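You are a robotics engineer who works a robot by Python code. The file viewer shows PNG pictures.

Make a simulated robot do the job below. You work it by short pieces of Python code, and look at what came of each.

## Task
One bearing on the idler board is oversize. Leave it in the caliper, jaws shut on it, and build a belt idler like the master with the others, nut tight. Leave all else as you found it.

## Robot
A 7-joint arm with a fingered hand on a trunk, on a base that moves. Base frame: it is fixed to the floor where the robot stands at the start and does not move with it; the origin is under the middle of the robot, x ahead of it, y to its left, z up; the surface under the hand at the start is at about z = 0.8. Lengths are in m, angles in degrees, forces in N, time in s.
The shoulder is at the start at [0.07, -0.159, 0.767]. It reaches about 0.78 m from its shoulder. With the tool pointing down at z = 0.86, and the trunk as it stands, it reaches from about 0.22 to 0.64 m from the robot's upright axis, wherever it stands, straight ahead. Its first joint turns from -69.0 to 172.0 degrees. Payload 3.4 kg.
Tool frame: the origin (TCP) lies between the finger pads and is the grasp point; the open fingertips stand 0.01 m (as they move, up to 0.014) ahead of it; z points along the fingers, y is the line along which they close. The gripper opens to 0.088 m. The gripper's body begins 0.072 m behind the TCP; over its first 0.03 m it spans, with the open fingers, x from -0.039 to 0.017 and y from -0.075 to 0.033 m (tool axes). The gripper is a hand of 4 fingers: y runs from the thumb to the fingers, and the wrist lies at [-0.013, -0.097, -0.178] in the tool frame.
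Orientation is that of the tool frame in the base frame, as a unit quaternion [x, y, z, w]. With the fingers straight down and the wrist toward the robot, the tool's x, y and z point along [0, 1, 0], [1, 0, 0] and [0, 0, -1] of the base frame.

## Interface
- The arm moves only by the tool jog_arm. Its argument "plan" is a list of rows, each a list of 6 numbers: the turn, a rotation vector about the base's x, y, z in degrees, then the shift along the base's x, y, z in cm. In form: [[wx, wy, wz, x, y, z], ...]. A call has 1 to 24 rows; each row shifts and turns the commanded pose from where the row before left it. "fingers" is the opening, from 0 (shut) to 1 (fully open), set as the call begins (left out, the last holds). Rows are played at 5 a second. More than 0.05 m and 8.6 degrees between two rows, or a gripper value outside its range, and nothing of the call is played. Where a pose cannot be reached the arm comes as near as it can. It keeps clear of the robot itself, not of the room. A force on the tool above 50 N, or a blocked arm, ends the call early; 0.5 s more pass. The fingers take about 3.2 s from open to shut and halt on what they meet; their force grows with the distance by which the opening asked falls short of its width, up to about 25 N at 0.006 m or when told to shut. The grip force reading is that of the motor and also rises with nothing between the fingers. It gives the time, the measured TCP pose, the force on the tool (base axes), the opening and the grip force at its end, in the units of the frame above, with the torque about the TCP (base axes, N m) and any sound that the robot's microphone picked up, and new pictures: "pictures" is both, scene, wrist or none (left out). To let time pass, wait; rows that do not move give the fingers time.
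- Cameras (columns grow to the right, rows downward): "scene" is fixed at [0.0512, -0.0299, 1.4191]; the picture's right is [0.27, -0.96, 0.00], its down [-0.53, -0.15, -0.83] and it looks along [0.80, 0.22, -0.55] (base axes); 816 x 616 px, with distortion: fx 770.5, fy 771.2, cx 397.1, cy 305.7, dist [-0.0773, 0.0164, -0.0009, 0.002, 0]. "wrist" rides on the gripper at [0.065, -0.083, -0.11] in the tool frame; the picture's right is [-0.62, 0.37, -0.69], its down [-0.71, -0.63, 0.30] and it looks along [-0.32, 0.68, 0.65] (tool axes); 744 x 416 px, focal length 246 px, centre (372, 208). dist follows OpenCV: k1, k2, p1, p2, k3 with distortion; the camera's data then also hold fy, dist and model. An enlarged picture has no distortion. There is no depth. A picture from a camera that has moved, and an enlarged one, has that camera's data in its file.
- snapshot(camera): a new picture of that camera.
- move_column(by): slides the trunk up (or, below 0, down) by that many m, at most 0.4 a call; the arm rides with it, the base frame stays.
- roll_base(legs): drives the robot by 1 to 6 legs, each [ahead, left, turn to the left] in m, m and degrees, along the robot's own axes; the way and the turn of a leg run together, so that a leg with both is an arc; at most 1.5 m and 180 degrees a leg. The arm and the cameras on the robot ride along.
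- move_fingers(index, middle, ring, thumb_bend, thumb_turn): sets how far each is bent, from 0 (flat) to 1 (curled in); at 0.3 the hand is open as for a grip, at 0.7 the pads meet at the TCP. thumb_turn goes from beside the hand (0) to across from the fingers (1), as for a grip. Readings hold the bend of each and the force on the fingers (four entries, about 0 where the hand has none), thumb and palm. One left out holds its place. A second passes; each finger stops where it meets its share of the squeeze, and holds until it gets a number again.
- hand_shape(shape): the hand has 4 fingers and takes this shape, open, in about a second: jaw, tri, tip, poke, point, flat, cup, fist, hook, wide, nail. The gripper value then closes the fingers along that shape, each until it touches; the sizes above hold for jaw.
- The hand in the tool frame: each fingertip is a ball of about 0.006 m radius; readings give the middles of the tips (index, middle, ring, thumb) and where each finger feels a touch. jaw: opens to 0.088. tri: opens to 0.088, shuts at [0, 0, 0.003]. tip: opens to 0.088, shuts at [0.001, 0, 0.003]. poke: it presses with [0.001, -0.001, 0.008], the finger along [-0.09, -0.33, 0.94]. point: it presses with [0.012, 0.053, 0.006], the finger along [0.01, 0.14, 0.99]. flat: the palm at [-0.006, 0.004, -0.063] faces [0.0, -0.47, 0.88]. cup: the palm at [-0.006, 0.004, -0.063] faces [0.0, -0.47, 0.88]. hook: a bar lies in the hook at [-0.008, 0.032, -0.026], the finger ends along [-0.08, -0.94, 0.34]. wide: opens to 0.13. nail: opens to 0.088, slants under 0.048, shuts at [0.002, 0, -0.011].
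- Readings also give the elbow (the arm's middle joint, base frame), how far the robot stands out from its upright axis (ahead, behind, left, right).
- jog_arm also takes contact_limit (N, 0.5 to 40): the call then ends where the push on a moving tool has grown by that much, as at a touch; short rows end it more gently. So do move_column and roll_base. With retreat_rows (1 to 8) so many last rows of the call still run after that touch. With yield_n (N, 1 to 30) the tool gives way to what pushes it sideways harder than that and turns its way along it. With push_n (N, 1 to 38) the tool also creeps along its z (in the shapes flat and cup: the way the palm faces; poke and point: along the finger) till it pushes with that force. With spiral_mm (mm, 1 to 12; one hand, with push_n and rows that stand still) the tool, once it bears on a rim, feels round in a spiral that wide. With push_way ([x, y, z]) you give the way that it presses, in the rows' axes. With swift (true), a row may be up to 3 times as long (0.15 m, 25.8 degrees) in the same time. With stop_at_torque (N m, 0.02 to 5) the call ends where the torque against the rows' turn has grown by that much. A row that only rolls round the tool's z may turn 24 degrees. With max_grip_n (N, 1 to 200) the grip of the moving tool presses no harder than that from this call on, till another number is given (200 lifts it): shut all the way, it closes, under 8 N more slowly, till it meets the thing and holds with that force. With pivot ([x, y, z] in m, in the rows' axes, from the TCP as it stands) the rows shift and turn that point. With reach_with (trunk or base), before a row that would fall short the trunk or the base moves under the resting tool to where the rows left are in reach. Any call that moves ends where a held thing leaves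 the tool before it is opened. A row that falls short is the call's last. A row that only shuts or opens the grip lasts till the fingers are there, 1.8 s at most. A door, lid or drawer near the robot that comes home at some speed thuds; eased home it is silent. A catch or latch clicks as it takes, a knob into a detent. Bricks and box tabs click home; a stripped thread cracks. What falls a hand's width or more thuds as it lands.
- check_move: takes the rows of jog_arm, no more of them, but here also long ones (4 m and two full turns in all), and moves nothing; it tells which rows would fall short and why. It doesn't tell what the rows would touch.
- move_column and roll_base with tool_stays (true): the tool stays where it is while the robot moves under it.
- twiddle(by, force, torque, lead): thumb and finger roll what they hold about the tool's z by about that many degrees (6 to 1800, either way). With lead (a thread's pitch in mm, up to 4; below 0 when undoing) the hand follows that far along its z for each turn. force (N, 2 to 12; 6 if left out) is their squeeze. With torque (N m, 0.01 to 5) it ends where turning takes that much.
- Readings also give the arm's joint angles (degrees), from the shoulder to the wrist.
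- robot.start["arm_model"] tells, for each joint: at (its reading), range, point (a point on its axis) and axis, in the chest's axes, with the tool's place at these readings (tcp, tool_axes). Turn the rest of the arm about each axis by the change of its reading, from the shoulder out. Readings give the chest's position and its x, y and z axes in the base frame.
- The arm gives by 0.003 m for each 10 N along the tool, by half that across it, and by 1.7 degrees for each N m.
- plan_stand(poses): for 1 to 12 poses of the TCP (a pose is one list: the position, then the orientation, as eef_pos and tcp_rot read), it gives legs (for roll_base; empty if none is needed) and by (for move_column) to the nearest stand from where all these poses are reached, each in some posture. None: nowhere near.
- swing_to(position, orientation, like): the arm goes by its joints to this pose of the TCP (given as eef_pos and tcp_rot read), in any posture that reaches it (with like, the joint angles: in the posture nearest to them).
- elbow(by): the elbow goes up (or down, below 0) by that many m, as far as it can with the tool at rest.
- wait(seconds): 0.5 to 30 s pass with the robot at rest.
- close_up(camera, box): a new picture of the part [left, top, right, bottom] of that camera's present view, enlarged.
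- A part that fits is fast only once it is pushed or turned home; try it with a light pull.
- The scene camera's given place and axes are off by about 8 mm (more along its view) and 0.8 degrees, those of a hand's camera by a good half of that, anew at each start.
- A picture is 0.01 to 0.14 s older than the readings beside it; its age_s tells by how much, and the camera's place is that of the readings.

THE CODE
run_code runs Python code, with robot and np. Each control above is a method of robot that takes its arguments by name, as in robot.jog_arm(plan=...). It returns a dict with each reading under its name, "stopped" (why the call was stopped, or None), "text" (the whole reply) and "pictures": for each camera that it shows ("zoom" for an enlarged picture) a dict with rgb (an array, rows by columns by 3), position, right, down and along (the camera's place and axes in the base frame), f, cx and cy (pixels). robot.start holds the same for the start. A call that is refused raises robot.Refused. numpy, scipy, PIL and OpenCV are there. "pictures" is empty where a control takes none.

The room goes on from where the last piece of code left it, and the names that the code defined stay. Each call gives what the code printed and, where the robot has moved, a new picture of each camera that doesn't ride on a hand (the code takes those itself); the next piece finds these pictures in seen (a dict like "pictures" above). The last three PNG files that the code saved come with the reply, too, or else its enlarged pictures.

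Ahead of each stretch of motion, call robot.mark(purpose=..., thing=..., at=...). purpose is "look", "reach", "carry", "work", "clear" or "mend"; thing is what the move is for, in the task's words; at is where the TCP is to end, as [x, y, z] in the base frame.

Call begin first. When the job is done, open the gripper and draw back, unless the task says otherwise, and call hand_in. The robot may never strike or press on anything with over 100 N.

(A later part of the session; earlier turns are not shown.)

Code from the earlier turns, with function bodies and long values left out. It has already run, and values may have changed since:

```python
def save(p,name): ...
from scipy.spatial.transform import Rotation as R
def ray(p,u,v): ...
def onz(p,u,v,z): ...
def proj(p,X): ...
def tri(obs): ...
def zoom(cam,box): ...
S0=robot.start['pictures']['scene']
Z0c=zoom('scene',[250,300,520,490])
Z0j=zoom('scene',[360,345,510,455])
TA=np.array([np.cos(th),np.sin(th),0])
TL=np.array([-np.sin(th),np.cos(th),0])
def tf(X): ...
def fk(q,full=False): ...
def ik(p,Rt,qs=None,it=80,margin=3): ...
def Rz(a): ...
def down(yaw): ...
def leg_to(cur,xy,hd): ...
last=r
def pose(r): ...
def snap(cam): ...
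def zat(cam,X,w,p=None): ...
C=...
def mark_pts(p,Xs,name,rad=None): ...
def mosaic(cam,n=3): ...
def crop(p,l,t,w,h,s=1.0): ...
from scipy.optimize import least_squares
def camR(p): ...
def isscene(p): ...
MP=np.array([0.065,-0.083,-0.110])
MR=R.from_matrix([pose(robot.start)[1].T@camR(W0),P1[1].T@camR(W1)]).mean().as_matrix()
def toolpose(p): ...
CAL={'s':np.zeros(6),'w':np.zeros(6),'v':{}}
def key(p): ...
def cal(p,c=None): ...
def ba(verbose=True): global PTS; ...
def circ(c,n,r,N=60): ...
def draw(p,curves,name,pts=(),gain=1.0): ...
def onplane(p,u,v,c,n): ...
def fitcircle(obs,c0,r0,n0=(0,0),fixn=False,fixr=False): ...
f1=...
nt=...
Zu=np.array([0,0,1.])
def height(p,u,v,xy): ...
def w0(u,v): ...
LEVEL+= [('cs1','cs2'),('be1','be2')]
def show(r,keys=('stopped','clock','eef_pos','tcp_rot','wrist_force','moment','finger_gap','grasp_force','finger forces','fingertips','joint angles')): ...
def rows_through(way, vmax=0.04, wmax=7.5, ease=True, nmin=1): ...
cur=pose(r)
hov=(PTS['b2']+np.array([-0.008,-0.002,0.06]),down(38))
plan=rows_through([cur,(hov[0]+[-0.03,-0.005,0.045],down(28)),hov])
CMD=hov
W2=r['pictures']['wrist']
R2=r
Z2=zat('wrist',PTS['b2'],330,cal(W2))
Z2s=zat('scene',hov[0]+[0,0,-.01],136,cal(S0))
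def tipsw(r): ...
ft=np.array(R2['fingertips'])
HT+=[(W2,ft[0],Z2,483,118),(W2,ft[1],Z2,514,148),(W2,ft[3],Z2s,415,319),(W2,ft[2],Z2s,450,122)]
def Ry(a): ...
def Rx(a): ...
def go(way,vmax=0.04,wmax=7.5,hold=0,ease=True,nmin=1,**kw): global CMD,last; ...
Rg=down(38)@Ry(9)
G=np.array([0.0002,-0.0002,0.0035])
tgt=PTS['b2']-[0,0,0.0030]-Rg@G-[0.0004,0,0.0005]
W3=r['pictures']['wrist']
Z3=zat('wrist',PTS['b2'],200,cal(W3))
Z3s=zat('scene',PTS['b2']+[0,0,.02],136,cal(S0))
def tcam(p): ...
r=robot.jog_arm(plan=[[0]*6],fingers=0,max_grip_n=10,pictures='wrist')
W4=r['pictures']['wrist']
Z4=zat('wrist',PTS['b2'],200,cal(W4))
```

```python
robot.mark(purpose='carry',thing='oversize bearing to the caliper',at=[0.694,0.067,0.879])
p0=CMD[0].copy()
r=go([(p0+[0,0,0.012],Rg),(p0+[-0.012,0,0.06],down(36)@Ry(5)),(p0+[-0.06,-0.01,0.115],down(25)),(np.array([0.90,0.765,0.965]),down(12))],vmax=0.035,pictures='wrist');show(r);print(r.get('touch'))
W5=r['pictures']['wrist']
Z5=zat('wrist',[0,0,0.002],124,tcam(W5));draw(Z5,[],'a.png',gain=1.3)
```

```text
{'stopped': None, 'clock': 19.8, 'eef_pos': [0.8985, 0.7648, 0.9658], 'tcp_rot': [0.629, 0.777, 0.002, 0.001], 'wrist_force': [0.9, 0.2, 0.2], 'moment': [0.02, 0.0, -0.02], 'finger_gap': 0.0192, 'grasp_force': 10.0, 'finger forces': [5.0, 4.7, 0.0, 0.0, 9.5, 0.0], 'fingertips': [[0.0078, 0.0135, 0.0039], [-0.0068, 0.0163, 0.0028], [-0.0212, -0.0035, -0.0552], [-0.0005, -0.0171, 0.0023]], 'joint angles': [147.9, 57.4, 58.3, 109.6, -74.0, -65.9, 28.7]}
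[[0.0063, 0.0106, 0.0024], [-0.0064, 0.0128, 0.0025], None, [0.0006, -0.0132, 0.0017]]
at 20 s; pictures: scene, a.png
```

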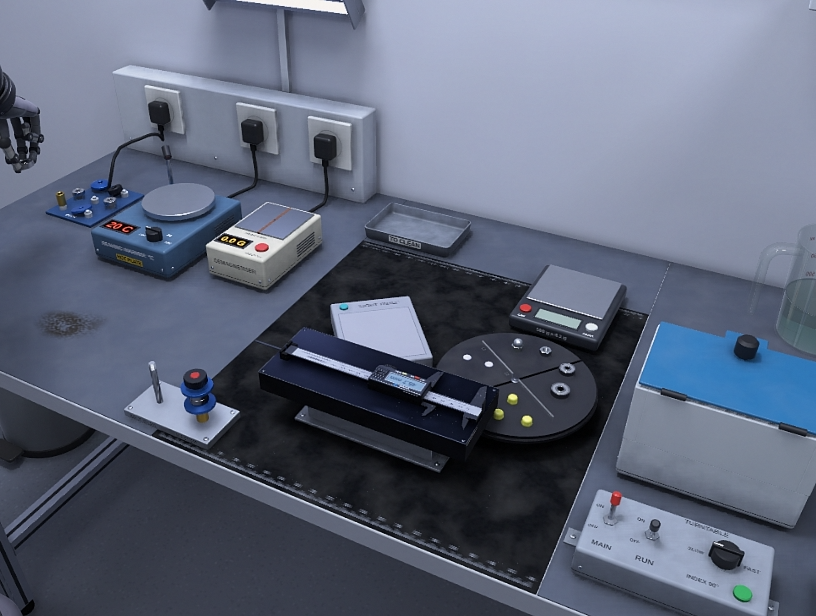

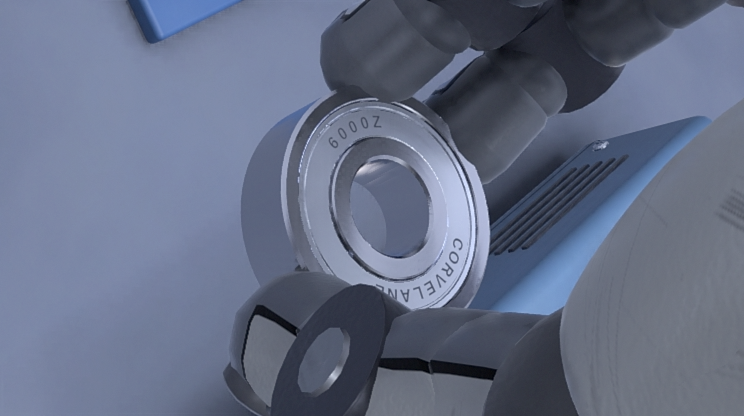

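```python
from scipy.ndimage import map_coordinates,gaussian_filter
def fitbody(obs,c0,n0=(0,0),fixn=False,zfix=None,sgn=1):
    # obs: (calibrated cam,[(h,r,pts)]) ; circle centre = c + sgn*h*n
    def res(x):
        n=np.array([x[3],x[4],1.]);n/=np.linalg.norm(n);out=[]
        for p,cs in obs:
            for h,r_,uv in cs:
                P=proj(p,circ(x[:3]+sgn*h*n,n,r_,1440))
                for q in np.array(uv,float):
                    i=np.argmin(((P-q)**2).sum(1));t=P[(i+1)%1440]-P[i-1];t/=np.linalg.norm(t);d=q-P[i];out.append(d[0]*t[1]-d[1]*t[0])
        if fixn: out+=list((x[3:5]-n0)*(1e4 if fixn is True else fixn))
        if zfix is not None: out.append((x[2]-zfix)*1e5)
        return np.array(out)
    s=least_squares(res,np.r_[c0,n0],x_scale=[1e-3]*3+[.05]*2,loss='soft_l1');x=s.x;n=np.array([x[3],x[4],1.]);n/=np.linalg.norm(n)
    return x[:3],n,float(np.sqrt(np.mean(s.fun**2)))
def edges(p,c,n,r_,near,k=3,dist=14,N=180,thr=4):
    im=gaussian_filter(np.asarray(p['rgb']).astype(float),(0.8,0.8,0));P=proj(p,circ(c,n,r_,N));out=[]
    near=np.array(near,float);s=np.arange(-k,k+.01,.25)
    for i in range(N):
        if np.linalg.norm(near-P[i],axis=1).min()>dist: continue
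        t=P[(i+1)%N]-P[i-1];t/=np.linalg.norm(t);m=np.array([t[1],-t[0]])
        def smp(o): 
            Q=P[i]+np.outer(s+o,m)-.5;return np.stack([map_coordinates(im[...,ch],[Q[:,1],Q[:,0]],order=1,mode='nearest') for ch in range(3)],1)
        g=np.linalg.norm(smp(.6)-smp(-.6),axis=1);j=g.argmax()
        if 0<j<len(s)-1 and g[j]>thr: out.append(P[i]+s[j]*m)
    return out
def fitauto(p,cs,c0,sgn=1,k=3,**kw):
    c,n,e=fitbody([(p,cs)],c0,sgn=sgn,**kw)
    cs2=[(h,r_,edges(p,c+sgn*h*n,n,r_,uv,k)) for h,r_,uv in cs];cs2=[x for x in cs2 if len(x[2])]
    kw2=dict(kw)
    if not kw.get('fixn'): kw2['n0']=n[:2]/n[2]
    c2,n2,e2=fitbody([(p,cs2)],c,sgn=sgn,**kw2)
    print('manual',c*1e3,n,round(e,2),'| auto',c2*1e3,n2,round(e2,2),[len(x[2]) for x in cs2]);return c2,n2
t5=tcam(Z5)
cb,nb=fitauto(t5,[(.0005,.013,[(281,185),(288,140),(305,112),(283,215),(295,255),(489,215),(487,265),(472,300)]),(.0075,.013,[(241,205),(247,165),(265,135),(245,245),(258,280)])],[0,0,0])
draw(t5,[circ(cb+h*nb,nb,r_) for h,r_ in [(.0005,.013),(.0075,.013),(0.0003,.005)]],'a.png',gain=1.3)
print(np.degrees(np.arccos(nb[2])))
tc_=0.668*TA+0.2005*TL+0.879*Zu;print(tc_)
pr=pose(last)[0]-np.r_[last['robot x, y, heading'][:2],0];print('tcp in robot',Rz(7.9)@pr,tf(np.r_[last['robot x, y, heading'][:2],0]))
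cS=cal(S0);print('edge',[tf(onz(cS,u,v,0.7995)) for u,v in [(0,372),(300,497),(540,595)]],'leg',tf(onz(cS,25,612,0.0)))
```

```text
manual [-0.8787  0.584   0.2062] [-0.1121 -0.0241  0.9934] 0.55 | auto [-1.0596  0.627   0.4308] [-0.1072 -0.0268  0.9939] 0.72 [52, 32]
6.340980507008035
[0.6942 0.0669 0.879 ]
tcp in robot [ 0.4762 -0.149   0.9658] [0.2489 1.0461 0.    ]
edge [array([0.5033, 0.767 , 0.7995]), array([0.5095, 0.3142, 0.7995]), array([0.5103, 0.0521, 0.7995])] leg [0.5435 1.0842 0.    ]
at 20 s; pictures: a.png
```

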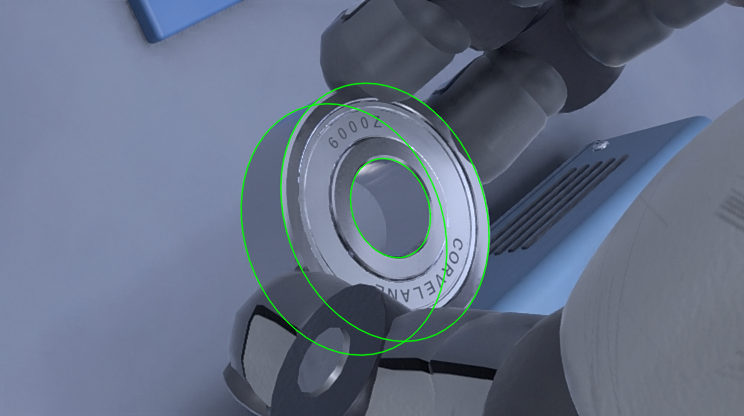

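```python
print(last['elbow'])
tg=0.235*TA+0.47*TL
leg=leg_to(last['robot x, y, heading'],tg,-7.9);print(leg)
r=robot.roll_base(legs=[leg]);last=r;show(r);print(r['robot x, y, heading'],r['stands out'])
W6=snap('wrist');print(toolpose(W6)[0])
CMD=((pose(r)[0]*2+toolpose(W6)[0])/3,pose(r)[1])
M6=mosaic('wrist',3)
draw(crop(M6,0,300,1400,948,0.8),[],'a.png',gain=1.3)
```

```text
[0.5662, 0.5763, 1.082]
[-0.04699618621608028, -0.5743059911237393, 0.0]
{'stopped': None, 'clock': 23.1, 'eef_pos': [0.7747, 0.2083, 0.9662], 'tcp_rot': [0.626, 0.78, -0.002, 0.0], 'wrist_force': [-0.5, 0.4, -0.2], 'moment': [-0.02, -0.01, 0.01], 'finger_gap': 0.019, 'grasp_force': 9.8, 'finger forces': [4.4, 4.6, 0.0, 0.0, 9.1, 0.0], 'fingertips': [[0.0078, 0.0135, 0.0039], [-0.0083, 0.0165, 0.0028], [-0.0212, -0.0035, -0.0552], [-0.0005, -0.0171, 0.0023]], 'joint angles': [147.9, 57.1, 58.4, 109.3, -73.7, -66.1, 28.6]}
[0.3188, 0.4142, -7.6] [0.526, 0.242, 0.248, 0.455]
[0.7739 0.209  0.9678]
at 23 s; pictures: scene, a.png
```

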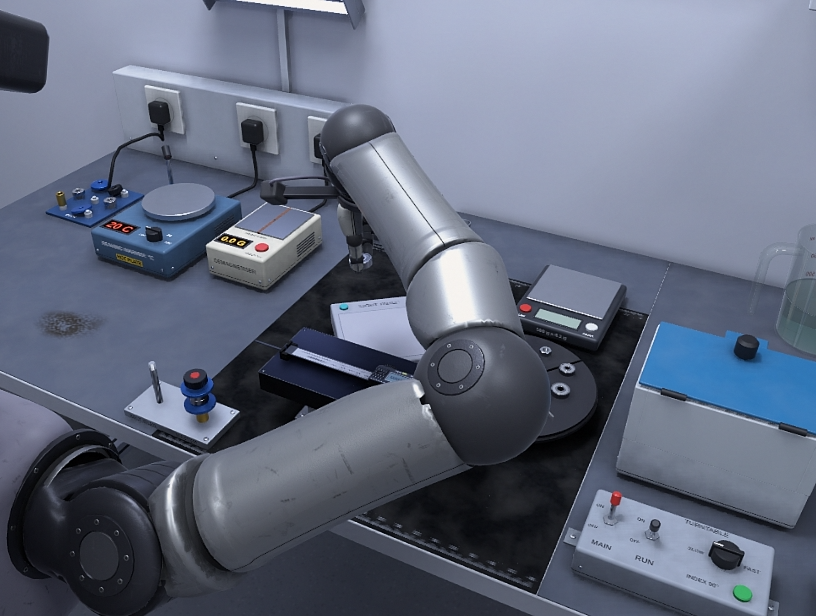

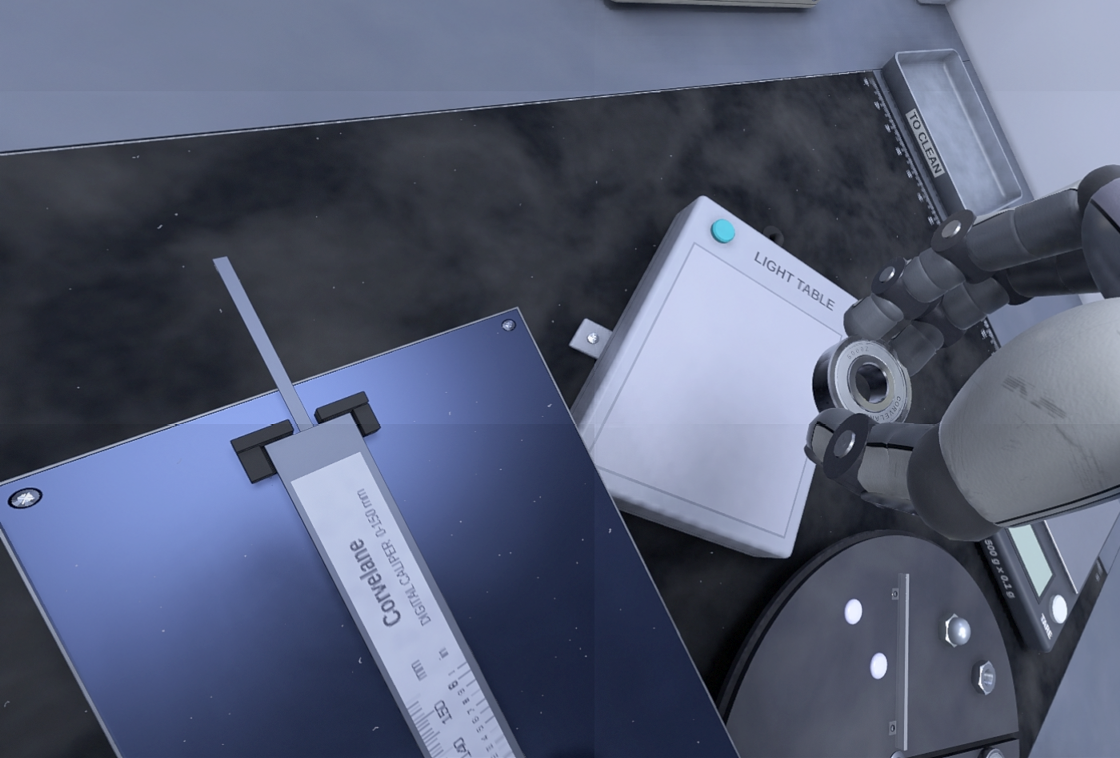

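```python
Q6=crop(M6,0,300,1400,948,0.8)
C['cs3']=[(Q6,25,498),(Z0c,42,232)];C['cs4']=[(Q6,509,325),(Z0c,168,108)];C['lt']=[(Q6,723,230),(Z0c,286,37)]
C['p1']+=[(Q6,853,611),(Z0j,582,73)];C['p2']+=[(Q6,878,665),(Z0j,700,110)];C['sw'].append((Q6,1059,608))
LEVEL+=[('cs1','cs3'),('cs2','cs4')]
ba()
for k in ['FL','b2','cs1','cs2','cs3','cs4','red','mj','be1','be2']: print(k,PTS[k],tf(PTS[k]))
def align(a,b):
    a=np.array(a,float)/np.linalg.norm(a);b=np.array(b,float)/np.linalg.norm(b);v=np.cross(a,b);s=np.linalg.norm(v)
    return np.eye(3) if s<1e-9 else R.from_rotvec(v/s*np.arctan2(s,a@b)).as_matrix()
def level(yaw,n): 
    R0=down(yaw);return align(R0@n,-Zu)@R0
Rp=level(12,nb)
top=0.668*TA+0.2015*TL+(0.870+0.008+0.022)*Zu
hp=top-Rp@cb
way=[(hp+[0.012,0.025,0.025],Rp),(hp,Rp)]
print(robot.check_move(plan=rows_through([CMD]+way))['text'])
r=go(way,vmax=0.035,pictures='wrist');show(r);print(hp,r['touch'])
W7=r['pictures']['wrist'];R7=r
Z7=zat('wrist',top-0.02*Zu-0.012*TA,300,cal(W7));draw(Z7,[circ(top-0.03*Zu,Zu,.013)],'a.png',pts=[PTS[k] for k in ('cs2','red','mj','be1','be2','ij1','ij2')],gain=1.6)
```

```text
scene [ 5.6718 -2.8471  7.7663] [-0.6895  0.2069 -0.3557] 
wrist [ 0.6769 -3.6235  3.6848] [-0.3118 -0.0432  0.1814] sd [0.5466 0.569  0.591 ] [0.1525 0.1538 0.0881]
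[ 0.4511 -0.0599  1.1165] [-0.0317 -0.1123 -0.1622] [-0.0301  0.0236 -0.015 ]
[0.6788 0.2546 1.0777] [-0.062   0.1995  0.1703] [ 0.0079 -0.0032 -0.0102]
[0.8851 0.8549 1.1159] [ 0.0726 -0.0798  0.222 ] [ 0.0006 -0.0317 -0.0063]
[0.9687 0.8003 0.993 ] [-0.0598  0.0252 -0.2166] [0.0063 0.0271 0.0195]
rms 0.4447121317600194 []
FL [1.0285 0.8692 0.8046] [0.8401 1.0524 0.8046]
b2 [1.0807 0.8029 0.8222] [0.9042 0.9976 0.8222]
cs1 [0.6178 0.0504 0.8716] [0.5962 0.1695 0.8716]
cs2 [0.7028 0.034  0.8716] [0.6828 0.1698 0.8716]
cs3 [0.6628 0.2874 0.8716] [0.5944 0.4106 0.8716]
cs4 [0.7485 0.2707 0.8717] [0.6817 0.411  0.8717]
red [0.6806 0.1148 0.8881] [0.6454 0.2448 0.8881]
mj [0.7113 0.0922 0.877 ] [0.6798 0.2286 0.877 ]
be1 [0.6491 0.042  0.8786] [0.6286 0.1672 0.8786]
be2 [0.6615 0.0407 0.8786] [0.641  0.1684 0.8786]
every row is in reach
fingertips at the last pose, as now bent (base frame): [[0.706, 0.079, 0.898], [0.711, 0.064, 0.897], [0.694, 0.04, 0.953], [0.677, 0.065, 0.898]]
{'stopped': None, 'clock': 25.7, 'eef_pos': [0.6925, 0.0668, 0.901], 'tcp_rot': [0.63, 0.775, 0.046, -0.035], 'wrist_force': [0.5, 0.4, -0.7], 'moment': [0.01, 0.0, -0.03], 'finger_gap': 0.0189, 'grasp_force': 9.9, 'finger forces': [5.0, 4.5, 0.0, 0.0, 9.3, 0.1], 'fingertips': [[0.0065, 0.0138, 0.0041], [-0.0083, 0.0165, 0.0028], [-0.0212, -0.0035, -0.0552], [-0.0012, -0.0169, 0.0014]], 'joint angles': [154.7, 95.4, 53.7, 115.8, -79.8, -78.6, 7.3]}
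[0.6936 0.0688 0.9005] [[0.0053, 0.0112, 0.0031], [-0.0057, 0.0122, 0.0027], None, [-0.0009, -0.0137, 0.0029]]
at 26 s; pictures: scene, a.png
```

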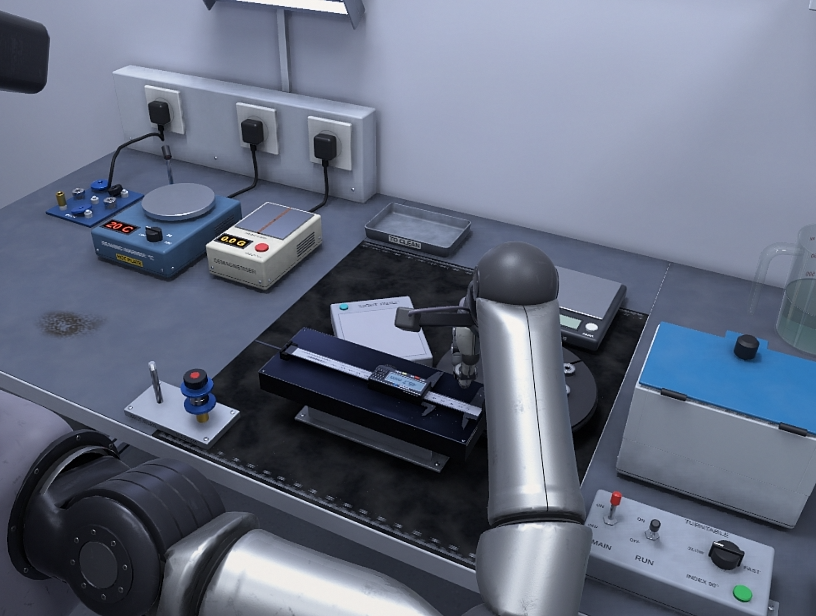

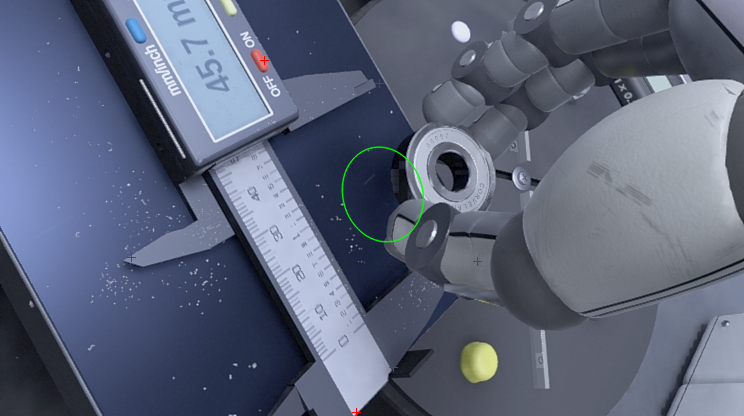

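```python
for k,(u,v) in dict(red=(261,59),ij2=(123,262),mj=(376,85),be1=(357,414),be2=(390,373),p2=(461,31),tc=(522,178)).items(): C[k].append((Z7,u,v))
C['m0']=[(Z7,343,341),(Z0j,587,350)];C['m40']=[(Z7,254,194),(Z0j,402,294)];C['m20']=[(Z7,303,272),(Z0j,496,326)]
ba()
for k in ['cs1','cs2','red','mj','ij2','be1','be2','m0','m20','m40']: print(k,PTS[k],tf(PTS[k]))
c7=cal(Z7);zb=PTS['m20'][2]
print('beam far edge',[tf(onz(c7,u,v,zb)) for u,v in [(266,141),(360,318)]],'near',tf(onz(c7,214,170,zb)))
print('fixed jaw',[tf(onz(c7,u,v,zb-.001)) for u,v in [(363,316),(400,281)]],'moving',[tf(onz(c7,u,v,zb-.001)) for u,v in [(291,130),(340,104),(376,85)]])
print('far edge of stand',[tf(onz(c7,u,v,PTS['cs2'][2]-.0005)) for u,v in [(340,2),(410,120)]])
def calpose(w):
    o,Rt=toolpose(w);e=CAL['v'].get(key(w),np.zeros(6));Re=R.from_rotvec(e[3:]).as_matrix()
    return w['position']+e[:3]+Re@(o-w['position']),Re@Rt
print('tool',calpose(W7)[0],tf(calpose(W7)[0]))
Z7b=zat('wrist',[0,0,0.002],124,tcam(W7));draw(tcam(Z7b),[circ(cb+h*nb,nb,r_) for h,r_ in [(.0005,.013),(.0075,.013),(0.0003,.005)]],'a.png',gain=1.8)
Z7c=zat('wrist',PTS['red']+0.008*TL-0.008*TA,300,cal(W7));draw(Z7c,[],'b.png',gain=1.6)
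Z7s=zat('scene',top-0.01*Zu,136,cal(S0));draw(Z7s,[],'c.png',gain=1.6)
```

```text
scene [ 8.8889 -1.6362 12.7783] [-0.6005 -0.0086 -0.3513] 
wrist [ 0.5216 -3.2099  3.6902] [-0.1862 -0.0086  0.2025] sd [0.5225 0.5514 0.5994] [0.1468 0.1463 0.0858]
[ 0.4511 -0.0599  1.1165] [-0.0567  0.4542 -0.0104] [0.0195 0.0235 0.038 ]
[0.598  0.1023 1.0156] [-0.4106 -0.8905  0.2585] [-0.0857 -0.0093 -0.2165]
[0.6788 0.2546 1.0777] [ 0.4136  0.1927 -0.4418] [ 0.0523 -0.0222  0.0388]
[0.8851 0.8549 1.1159] [ 0.1233 -0.1224  0.1458] [0.0072 0.0032 0.0099]
[0.9687 0.8003 0.993 ] [-0.1681  0.2755  0.0627] [0.0076 0.0132 0.0383]
rms 4.084141662995468 [('sp', array([ 1.5, -0.3,  2.1])), ('vr', array([-1.1, -0.1, -2.7])), ('d3', array([-0.9,  2. ])), ('p2', array([-2.8, -0.2])), ('p2', array([36.3, 61.6])), ('m20', array([ 2.8, -0.9]))]
cs1 [0.6182 0.0508 0.8724] [0.5965 0.1699 0.8724]
cs2 [0.7029 0.0347 0.8723] [0.6827 0.1706 0.8723]
red [0.678  0.114  0.8912] [0.643  0.2436 0.8912]
mj [0.7062 0.0915 0.8817] [0.675  0.2269 0.8817]
ij2 [0.6352 0.0979 0.8782] [0.6041 0.2194 0.8782]
be1 [0.6472 0.0419 0.8818] [0.6267 0.1669 0.8818]
be2 [0.6581 0.0408 0.882 ] [0.6377 0.1678 0.882 ]
m0 [0.6548 0.0543 0.8823] [0.6318 0.1805 0.8823]
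m20 [0.6579 0.0716 0.882 ] [0.6315 0.198  0.882 ]
m40 [0.6609 0.0914 0.8824] [0.6305 0.218  0.8824]
beam far edge [array([0.6392, 0.2271, 0.882 ]), array([0.6378, 0.1817, 0.882 ])] near [0.6258 0.2268 0.882 ]
fixed jaw [array([0.6392, 0.1813, 0.881 ]), array([0.6519, 0.1817, 0.881 ])] moving [array([0.6466, 0.2268, 0.881 ]), array([0.6622, 0.2269, 0.881 ]), array([0.6754, 0.2269, 0.881 ])]
far edge of stand [array([0.6864, 0.2547, 0.8718]), array([0.687 , 0.2135, 0.8718])]
tool [0.6924 0.0667 0.9018] [0.6663 0.1999 0.9018]
at 26 s; pictures: a.png, b.png, c.png
```

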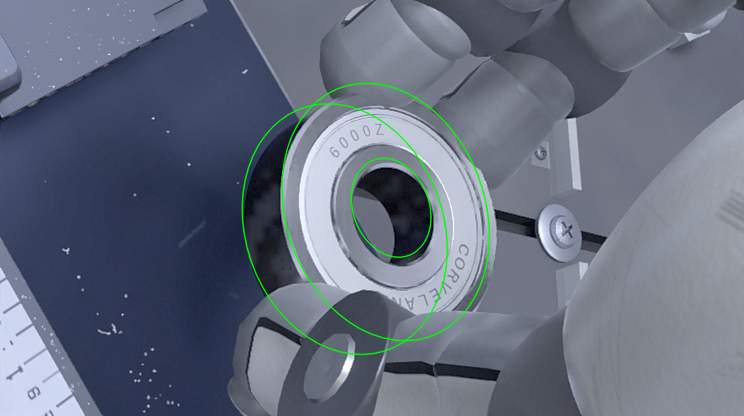

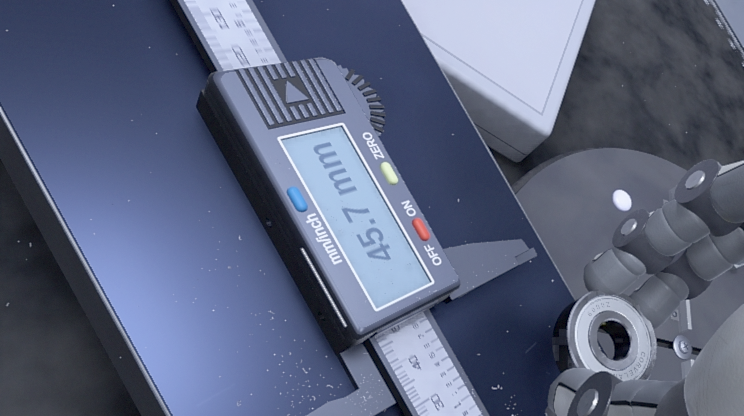

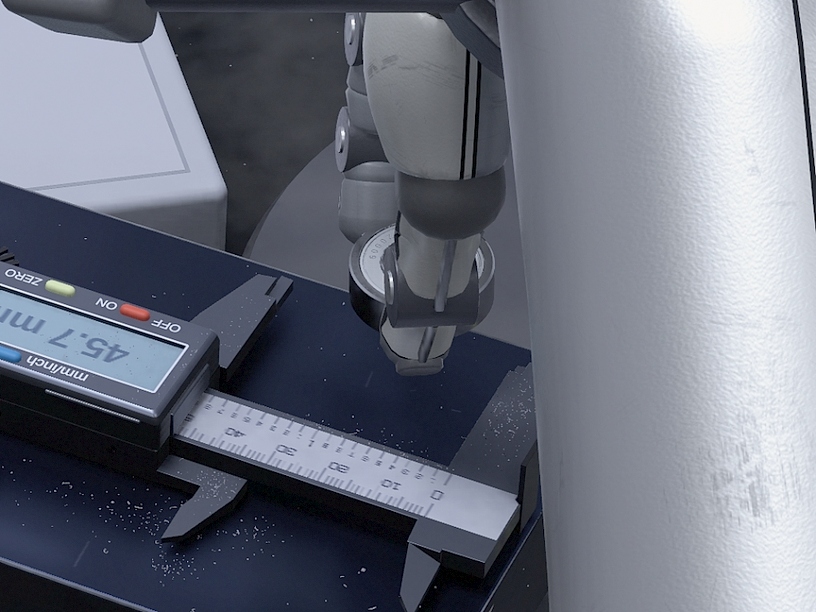

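```python
C['p1'].append(C['p2'].pop())
C['scr']=[(Z7,369,178),(Z0j,525,245)]
C['blue']=[(Z7c,297,199),(Z0j,193,221)];C['yel']=[(Z7c,390,173),(Z0j,242,161)]
C['lcd1']=[(Z7c,278,136),(Z0j,135,196)];C['lcd2']=[(Z7c,343,124),(Z0j,167,152)];C['lcd3']=[(Z7c,376,311),(Z0j,332,260)];C['lcd4']=[(Z7c,434,283),(Z0j,360,214)]
ba()
for k in ['cs1','cs2','cs3','cs4','scr','red','mj','ij2','be1','be2','m0','m20','m40','lcd1','lcd2','lcd3','lcd4','b1','FL']: print(k,PTS[k],tf(PTS[k]))
c7=cal(Z7);zb=PTS['m20'][2];cj=cal(Z0j)
for z in (.872,.875,.878): print(z,'front',tf(onz(c7,45,338,z))[0],tf(onz(cj,300,450,z))[0],'far',tf(onz(c7,410,120,z))[0],tf(onz(cj,600,192,z))[0])
print('beam far edge',[tf(onz(c7,u,v,zb)) for u,v in [(266,141),(360,318)]],'near',tf(onz(c7,214,170,zb)))
print('fixed jaw',[tf(onz(c7,u,v,zb-.001)) for u,v in [(363,316),(400,281)]],[tf(onz(cj,u,v,zb-.001)) for u,v in [(598,330),(660,234),(672,229)]],'moving',[tf(onz(c7,u,v,zb-.001)) for u,v in [(291,130),(340,104),(376,85)]])
t7=tcam(Z7b)
cb,nb=fitauto(t7,[(.0005,.013,[(280,190),(287,147),(305,116),(283,225),(295,260),(496,225),(494,272),(480,305)]),(.0075,.013,[(243,215),(249,172),(268,141),(247,250),(259,283)]),(.0003,.005,[(354,200),(384,167),(415,180),(433,225),(405,267),(372,255)])],cb)
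pt,Rt=calpose(W7);print('tool',pt,'bearing top',tf(pt+Rt@cb),'axis',Rt@nb);print([tf(pt+Rt@np.array(t)) for t in R7['fingertips']])
draw(Z7s,[circ(pt+Rt@(cb+h*nb),Rt@nb,.013) for h in (.0005,.0075)],'a.png',gain=1.6)
```

```text
scene [ 5.541  -3.0787  8.4544] [-0.701   0.1961 -0.3426] 
wrist [ 0.8577 -3.4272  3.7707] [-0.2507 -0.0967  0.2137] sd [0.4998 0.5443 0.5846] [0.1448 0.1416 0.084 ]
[ 0.4511 -0.0599  1.1165] [-0.2031  0.1011 -0.099 ] [-0.0144  0.0342  0.0009]
[0.598  0.1023 1.0156] [ 0.3362 -0.3223 -0.1244] [ 0.0082 -0.0178 -0.0164]
[0.6788 0.2546 1.0777] [-0.2016  0.261   0.243 ] [ 0.0056  0.0026 -0.0121]
[0.8851 0.8549 1.1159] [ 0.079  -0.1194  0.2019] [-0.0098 -0.0189 -0.0051]
[0.9687 0.8003 0.993 ] [-0.0887  0.1031 -0.2042] [0.0073 0.0192 0.021 ]
rms 0.5053749845764376 [('d3', array([-0.9,  2.1])), ('m20', array([ 2.8, -0.9]))]
cs1 [0.6176 0.0508 0.872 ] [0.5959 0.1698 0.872 ]
cs2 [0.7024 0.0343 0.872 ] [0.6824 0.1701 0.872 ]
cs3 [0.6627 0.2874 0.8719] [0.5943 0.4106 0.8719]
cs4 [0.7483 0.2708 0.872 ] [0.6814 0.411  0.872 ]
scr [0.6931 0.074  0.8715] [0.6655 0.2072 0.8715]
red [0.6804 0.1152 0.8884] [0.6451 0.2452 0.8884]
mj [0.7094 0.0923 0.8784] [0.678  0.2283 0.8784]
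ij2 [0.6366 0.0987 0.8759] [0.6053 0.2205 0.8759]
be1 [0.6488 0.0421 0.8796] [0.6283 0.1673 0.8796]
be2 [0.6599 0.0409 0.8798] [0.6394 0.1683 0.8798]
m0 [0.6566 0.0546 0.8799] [0.6335 0.1811 0.8799]
m20 [0.6598 0.072  0.8794] [0.6332 0.1988 0.8794]
m40 [0.6628 0.0922 0.8798] [0.6323 0.2191 0.8798]
lcd1 [0.6687 0.1481 0.8868] [0.6272 0.2752 0.8868]
lcd2 [0.682  0.1447 0.888 ] [0.6409 0.2744 0.888 ]
lcd3 [0.6604 0.1062 0.8869] [0.6272 0.2325 0.8869]
lcd4 [0.6738 0.1035 0.8883] [0.6409 0.2324 0.8883]
b1 [1.0893 0.8412 0.8212] [0.9052 1.0368 0.8212]
FL [1.0286 0.8694 0.8046] [0.8401 1.0526 0.8046]
0.872 front 0.5901402345458945 0.5914917540319797 far 0.6872707797048657 0.6872932735719872
0.875 front 0.5897488212973502 0.5886008240349582 far 0.684839583644479 0.6838749669261757
0.878 front 0.5893574080488058 0.5857098940379364 far 0.6824083875840924 0.680456660280364
beam far edge [array([0.641 , 0.2285, 0.8794]), array([0.6397, 0.1823, 0.8794])] near [0.6274 0.228  0.8794]
fixed jaw [array([0.6411, 0.1819, 0.8784]), array([0.654 , 0.1823, 0.8784])] [array([0.6415, 0.1819, 0.8784]), array([0.6734, 0.1818, 0.8784]), array([0.676 , 0.1803, 0.8784])] moving [array([0.6485, 0.2281, 0.8784]), array([0.6644, 0.2283, 0.8784]), array([0.6778, 0.2284, 0.8784])]
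manual [-0.8466 -0.7225 -1.0187] [-0.1532 -0.0441  0.9872] 1.47 | auto [-1.9283  0.3735  0.6936] [-0.1544 -0.0039  0.988 ] 0.65 [47, 28, 104]
tool [0.6933 0.0678 0.9013] bearing top [0.668  0.1996 0.9004] axis [ 0.0314 -0.0415 -0.9986]
[array([0.677 , 0.2129, 0.8983]), array([0.6853, 0.2003, 0.8981]), array([0.673 , 0.1744, 0.9538]), array([0.6518, 0.1936, 0.8994])]
at 26 s; pictures: a.png
```

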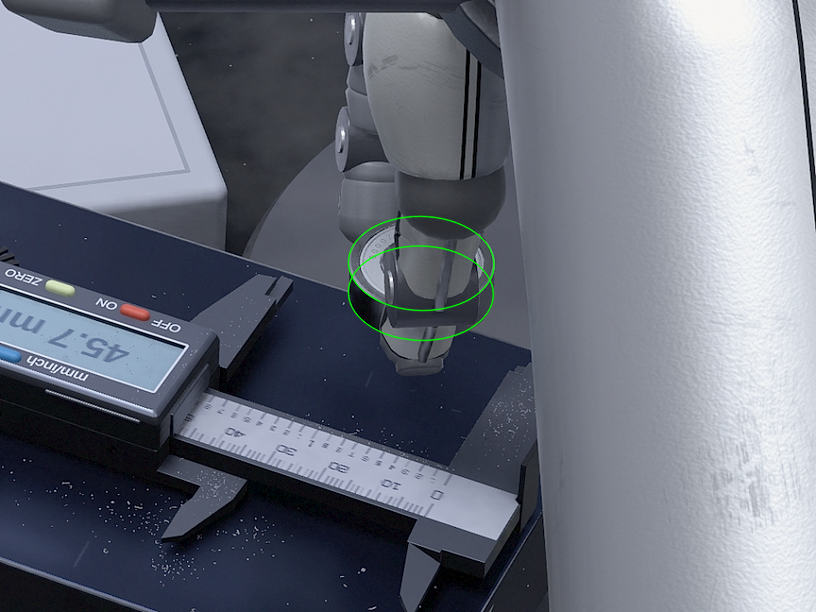

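```python
def rows(plan,**kw):
    global CMD,last
    plan=[[float(x) for x in row] for row in plan]
    r=robot.jog_arm(plan=plan,**kw);last=r
    if r['stopped'] is None and 'push_n' not in kw and 'yield_n' not in kw:
        p,Rm=CMD
        for row in plan: p=p+np.array(row[3:])/100;Rm=R.from_rotvec(np.radians(row[:3])).as_matrix()@Rm
        CMD=(p,Rm)
    else: CMD=pose(r)
    return r
def sh_(v,w=(0,0,0)): return [*w,*(np.array(v,float)*100)]
dr=np.degrees(R.from_matrix(align(Rt@nb,-Zu)).as_rotvec())*0.8
r=rows([sh_(-0.001*TL-0.0005*TA-0.005*Zu,dr/2),sh_(-0.005*Zu,dr/2),sh_(-0.005*Zu),sh_(-0.003*Zu)]+[sh_(-0.0012*Zu)]*5,contact_limit=2.5,pictures='wrist');show(r);print(r['touch'])
W8=r['pictures']['wrist']
Z8=zat('wrist',[0,-0.003,0.002],200,tcam(W8));draw(Z8,[],'a.png',gain=1.6)
Z8s=zat('scene',top-0.02*Zu,136,cal(S0));draw(Z8s,[],'b.png',gain=1.6)
```

```text
{'stopped': "stopped in row 7: the force on the tool changed by as much as was asked; the commanded pose now lies on the row's line, as far along as the tool got", 'clock': 27.7, 'eef_pos': [0.6911, 0.0665, 0.8824], 'tcp_rot': [0.63, 0.773, 0.049, -0.05], 'wrist_force': [0.6, -0.4, 2.2], 'moment': [-0.01, 0.0, 0.0], 'finger_gap': 0.0188, 'grasp_force': 9.8, 'finger forces': [5.2, 6.2, 0.1, 0.0, 10.2, 0.1], 'fingertips': [[0.0065, 0.0138, 0.0041], [-0.0083, 0.0165, 0.0028], [-0.0212, -0.0035, -0.0552], [-0.0012, -0.0169, 0.0014]], 'joint angles': [147.6, 96.8, 57.4, 116.2, -79.5, -76.5, 6.4]}
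[[0.0051, 0.0107, 0.0027], [-0.0078, 0.0125, 0.004], None, [-0.0013, -0.013, 0.0031]]
at 28 s; pictures: scene, a.png, b.png
```

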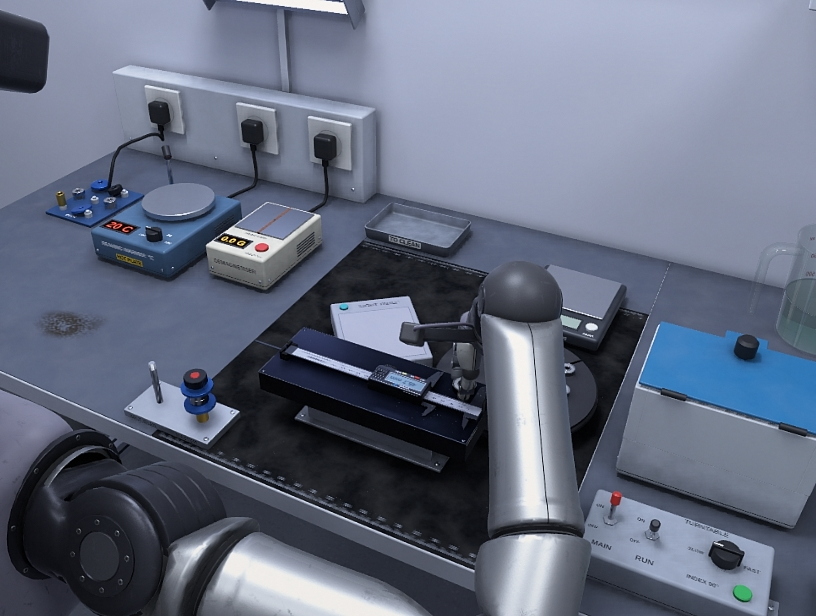

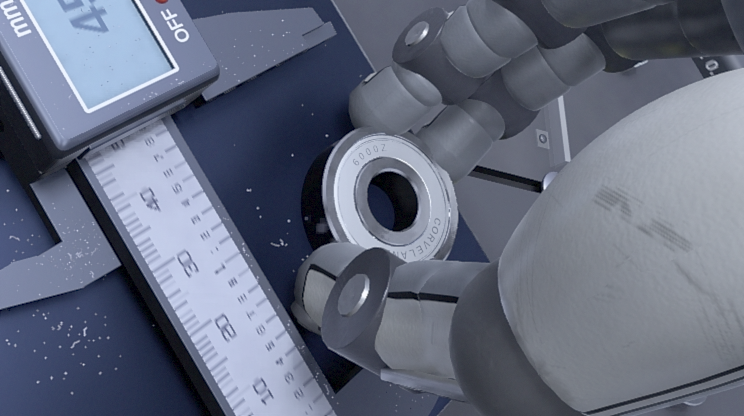

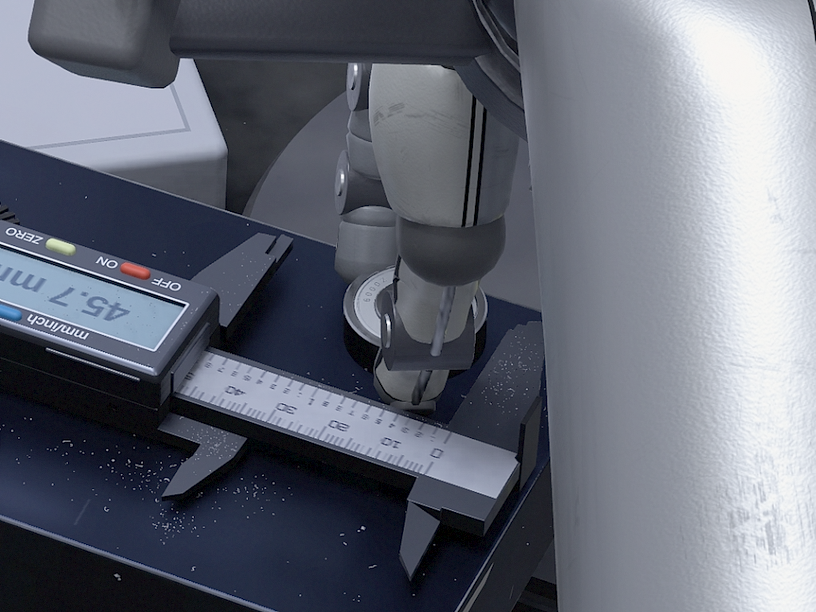

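```python
c7c=cal(Z7c)
for n,o in dict(top=[(c7c,213,73),(cj,47,184)],bot=[(c7c,196,108),(cj,44,242)],tri=[(c7c,294,92),(cj,107,156)],far=[(c7c,322,58),(cj,103,115)]).items():
    X,e=tri(o);print(n,tf(X),e)
print('rear at beam',tf(onz(c7c,250,67,0.887)))
p0=CMD[0].copy()
robot.mark(purpose='clear',thing='oversize bearing',at=list(map(float,p0+[0,0,.028])))
r=rows([[0]*6],fingers=0.31);show(r)
Rs=down(7)
pb=0.6345*TA+0.306*TL+0.8885*Zu
r=go([(p0+[0,0,.012],CMD[1]),(p0+[0,0,.028],CMD[1])],vmax=0.012,ease=False,pictures='wrist');show(r)
Z9=zat('wrist',top-0.02*Zu-0.012*TA,300,cal(r['pictures']['wrist']));draw(Z9,[],'a.png',gain=1.6)
Z9s=zat('scene',top-0.02*Zu,136,cal(S0));draw(Z9s,[],'b.png',gain=1.6)
```

```text
top [0.6216 0.2915 0.8875] [5.58165812925051e-05, 5.581658129239614e-05]
bot [0.6205 0.2918 0.8733] [6.374219079018092e-05, 6.374219079025343e-05]
tri [0.6348 0.2848 0.8873] [0.0003888496299021184, 0.0003888496299021712]
far [0.6435 0.2905 0.8896] [0.00015171321335569863, 0.00015171321335568494]
rear at beam [0.6291 0.292  0.887 ]
{'stopped': None, 'clock': 29.0, 'eef_pos': [0.6943, 0.0672, 0.8835], 'tcp_rot': [0.63, 0.773, 0.049, -0.05], 'wrist_force': [0.7, -0.1, 1.4], 'moment': [-0.01, -0.05, 0.03], 'finger_gap': 0.0277, 'grasp_force': 0.1, 'finger forces': [0.0, 1.4, 0.2, 0.0, 0.3, 0.0], 'fingertips': [[0.0073, 0.0186, 0.0042], [-0.0072, 0.0192, 0.003], [-0.0212, -0.0035, -0.0552], [-0.001, -0.0209, 0.0023]], 'joint angles': [147.6, 96.6, 57.3, 116.1, -79.5, -76.3, 6.5]}
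{'stopped': None, 'clock': 30.3, 'eef_pos': [0.6938, 0.0674, 0.9105], 'tcp_rot': [0.631, 0.773, 0.049, -0.051], 'wrist_force': [0.5, -0.1, -0.1], 'moment': [-0.02, -0.02, 0.01], 'finger_gap': 0.0265, 'grasp_force': 0.0, 'finger forces': [0.0, 0.0, 0.2, 0.0, 0.1, 0.0], 'fingertips': [[0.0063, 0.0206, 0.0044], [-0.0082, 0.0192, 0.0038], [-0.0219, -0.0066, -0.0473], [-0.001, -0.0209, 0.0023]], 'joint angles': [149.4, 93.7, 59.2, 113.8, -76.8, -79.1, 7.3]}
at 30 s; pictures: scene, a.png, b.png
```

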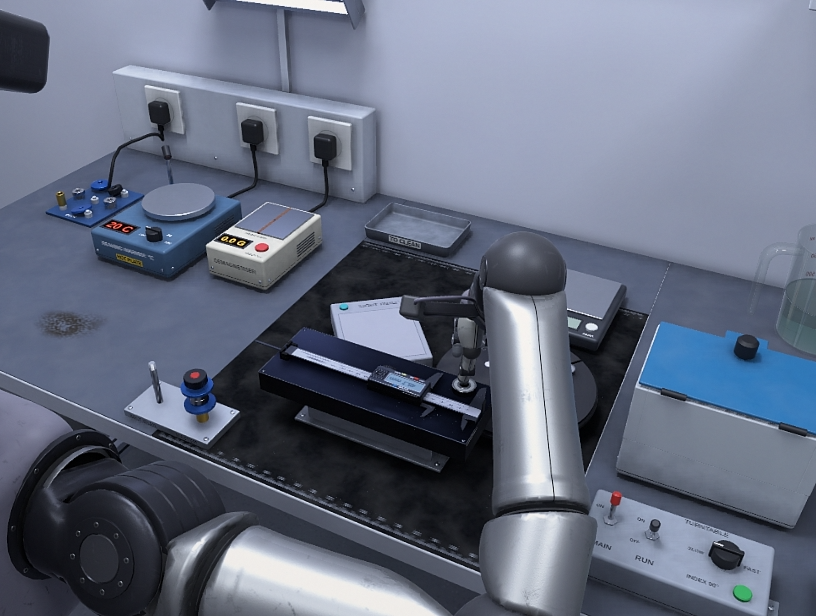

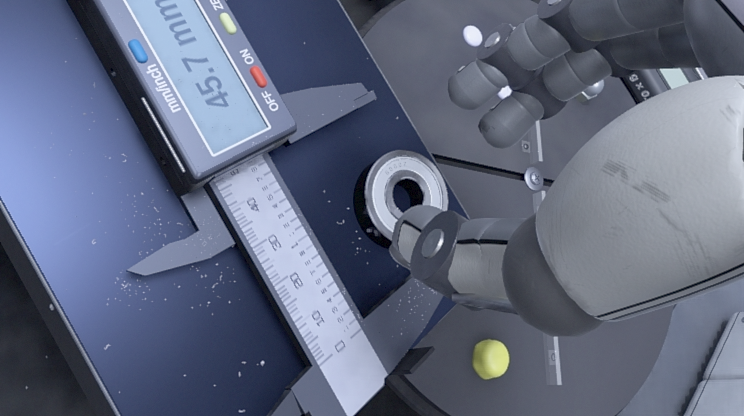

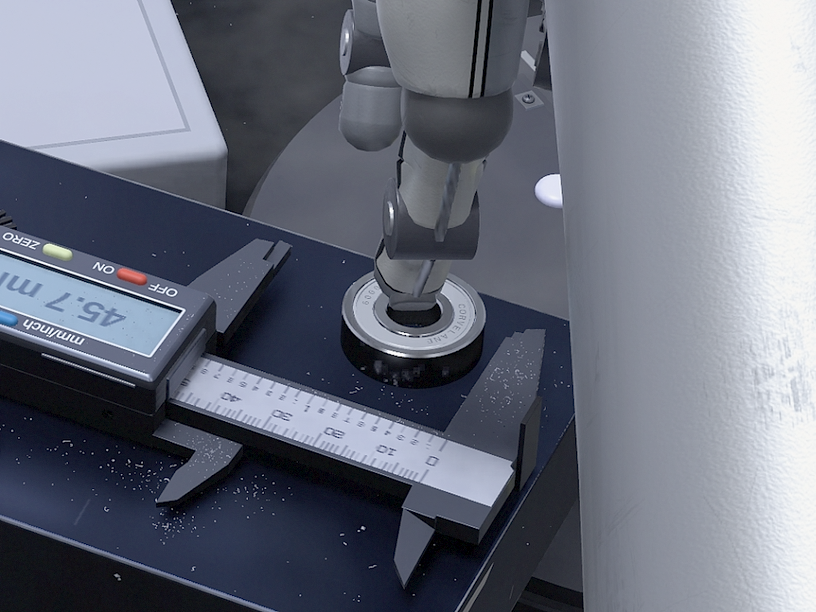

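```python
print('bearing',tf(onz(cal(Z9s),414,314,0.8795)),tf(onz(cal(Z9),407,193,0.8795)))
def meas(r):
    p,Rm=pose(r)
    if 'wrist' in r['pictures']:
        p2,R2_=toolpose(r['pictures']['wrist']);return (p+p2)/2,R.from_matrix([Rm,R2_]).mean().as_matrix()
    return p,Rm
print(CMD[0],meas(last)[0]);CMD=meas(last)
pb=0.6345*TA+0.307*TL+0.8890*Zu
robot.mark(purpose='reach',thing='caliper slider',at=list(map(float,pb)))
r=go([(pb+0.022*Zu-0.012*TL,Rs),(pb+0.014*Zu,Rs),(pb,Rs)],vmax=0.018,fingers=0.14,pictures='wrist');show(r)
print(tf(meas(r)[0]),[tf(t) for t in tipsw(r)])
Z9=zat('wrist',pb,260,cal(r['pictures']['wrist']));draw(Z9,[],'a.png',gain=1.6)
Z9s=zat('scene',pb-0.03*TL,160,cal(S0));draw(Z9s,[],'b.png',gain=1.6)
```

```text
bearing [0.6666 0.1991 0.8795] [0.6675 0.1994 0.8795]
[0.6911 0.0665 0.9104] [0.6932 0.0674 0.9101]
{'stopped': None, 'clock': 32.6, 'eef_pos': [0.6826, 0.178, 0.8883], 'tcp_rot': [0.661, 0.751, 0.003, -0.003], 'wrist_force': [-0.3, -0.2, 0.6], 'moment': [0.0, 0.04, 0.01], 'finger_gap': 0.0128, 'grasp_force': 0.0, 'finger forces': [0.1, 0.1, 0.0, 0.0, 0.2, 0.0], 'fingertips': [[0.0069, 0.0126, 0.0024], [-0.0074, 0.0119, 0.0038], [-0.0216, -0.0061, -0.0453], [0.0006, -0.0129, 0.002]], 'joint angles': [148.4, 83.9, 58.2, 136.1, -89.4, -74.6, 38.9]}
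[0.6353 0.3076 0.8886] [array([0.6448, 0.3178, 0.886 ]), array([0.6487, 0.304 , 0.8844]), array([0.6362, 0.2844, 0.9334]), array([0.6226, 0.3037, 0.8863])]
at 33 s; pictures: scene, a.png, b.png
```

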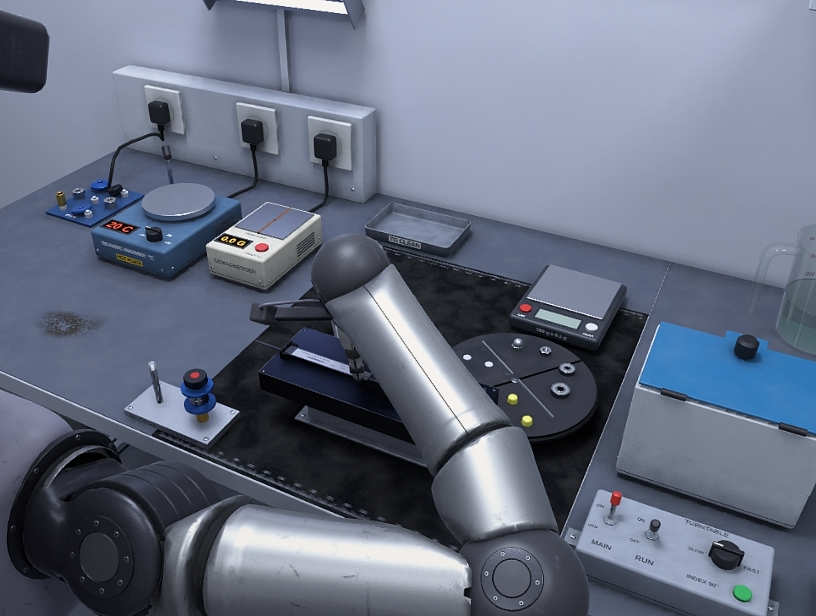

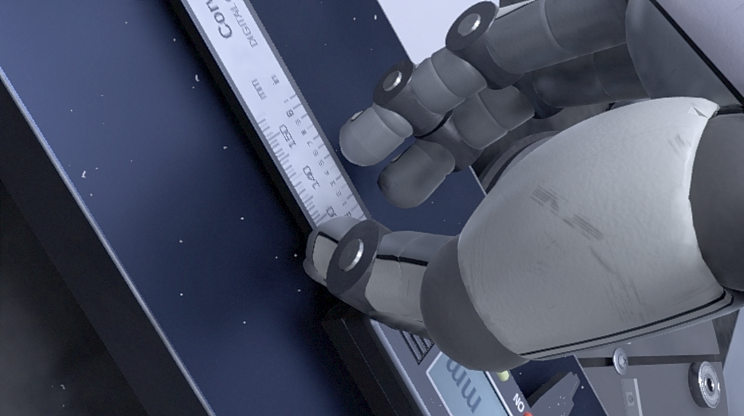

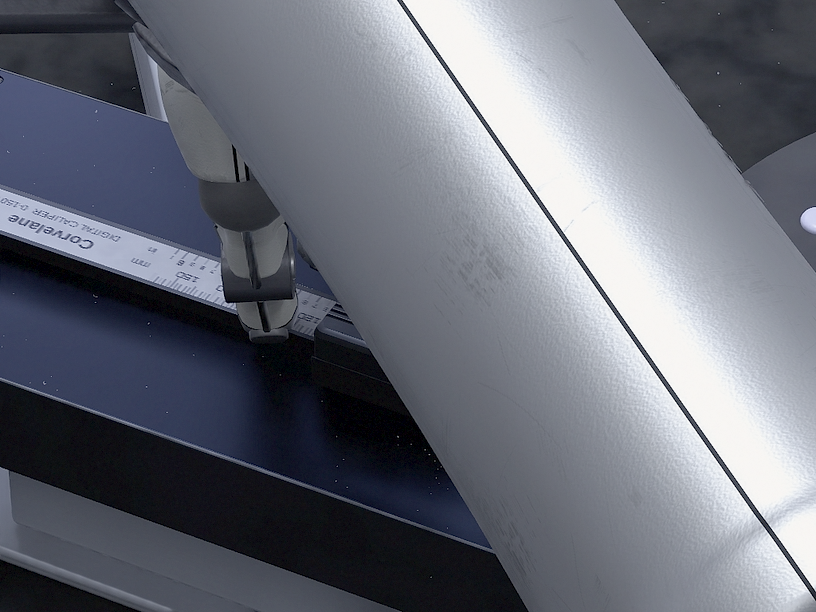

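```python
robot.mark(purpose='work',thing='caliper slider: shut the jaws on the bearing',at=list(map(float,pb-0.029*TL)))
r=rows([sh_(-0.003*TL)]*7+[sh_(-0.0015*TL)]*7,fingers=0.09,contact_limit=6,pictures='wrist');show(r);print(r.get('touch'))
print(tf(meas(r)[0]),[tf(t) for t in tipsw(r)])
Z9=zoom('wrist',[250,220,600,416]);draw(Z9,[],'a.png',gain=1.6)
Z9s=zat('scene',pb-0.05*TL,160,cal(S0));draw(Z9s,[],'b.png',gain=1.6)
```

```text
{'stopped': "stopped in row 14: the force on the tool changed by as much as was asked; the commanded pose now lies on the row's line, as far along as the tool got", 'clock': 36.1, 'eef_pos': [0.6769, 0.1523, 0.8874], 'tcp_rot': [0.661, 0.751, 0.003, -0.004], 'wrist_force': [0.8, 4.5, 0.6], 'moment': [0.03, -0.05, -0.05], 'finger_gap': 0.0102, 'grasp_force': 0.0, 'finger forces': [0.5, 0.8, 0.0, 0.1, 3.6, 0.0], 'fingertips': [[0.0064, 0.0104, 0.0026], [-0.0072, 0.0097, 0.0027], [-0.0216, -0.0061, -0.0453], [0.0015, -0.0101, 0.0023]], 'joint angles': [149.4, 90.1, 58.4, 134.7, -89.1, -77.7, 32.2]}
[[0.008, 0.0095, 0.0089], [-0.0115, 0.009, 0.0029], None, [-0.0048, -0.0141, 0.0014]]
[0.6343 0.2808 0.8882] [array([0.6422, 0.2903, 0.8849]), array([0.6459, 0.2772, 0.8846]), array([0.6357, 0.258 , 0.9325]), array([0.6244, 0.2791, 0.8851])]
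at 36 s; pictures: scene, a.png, b.png
```

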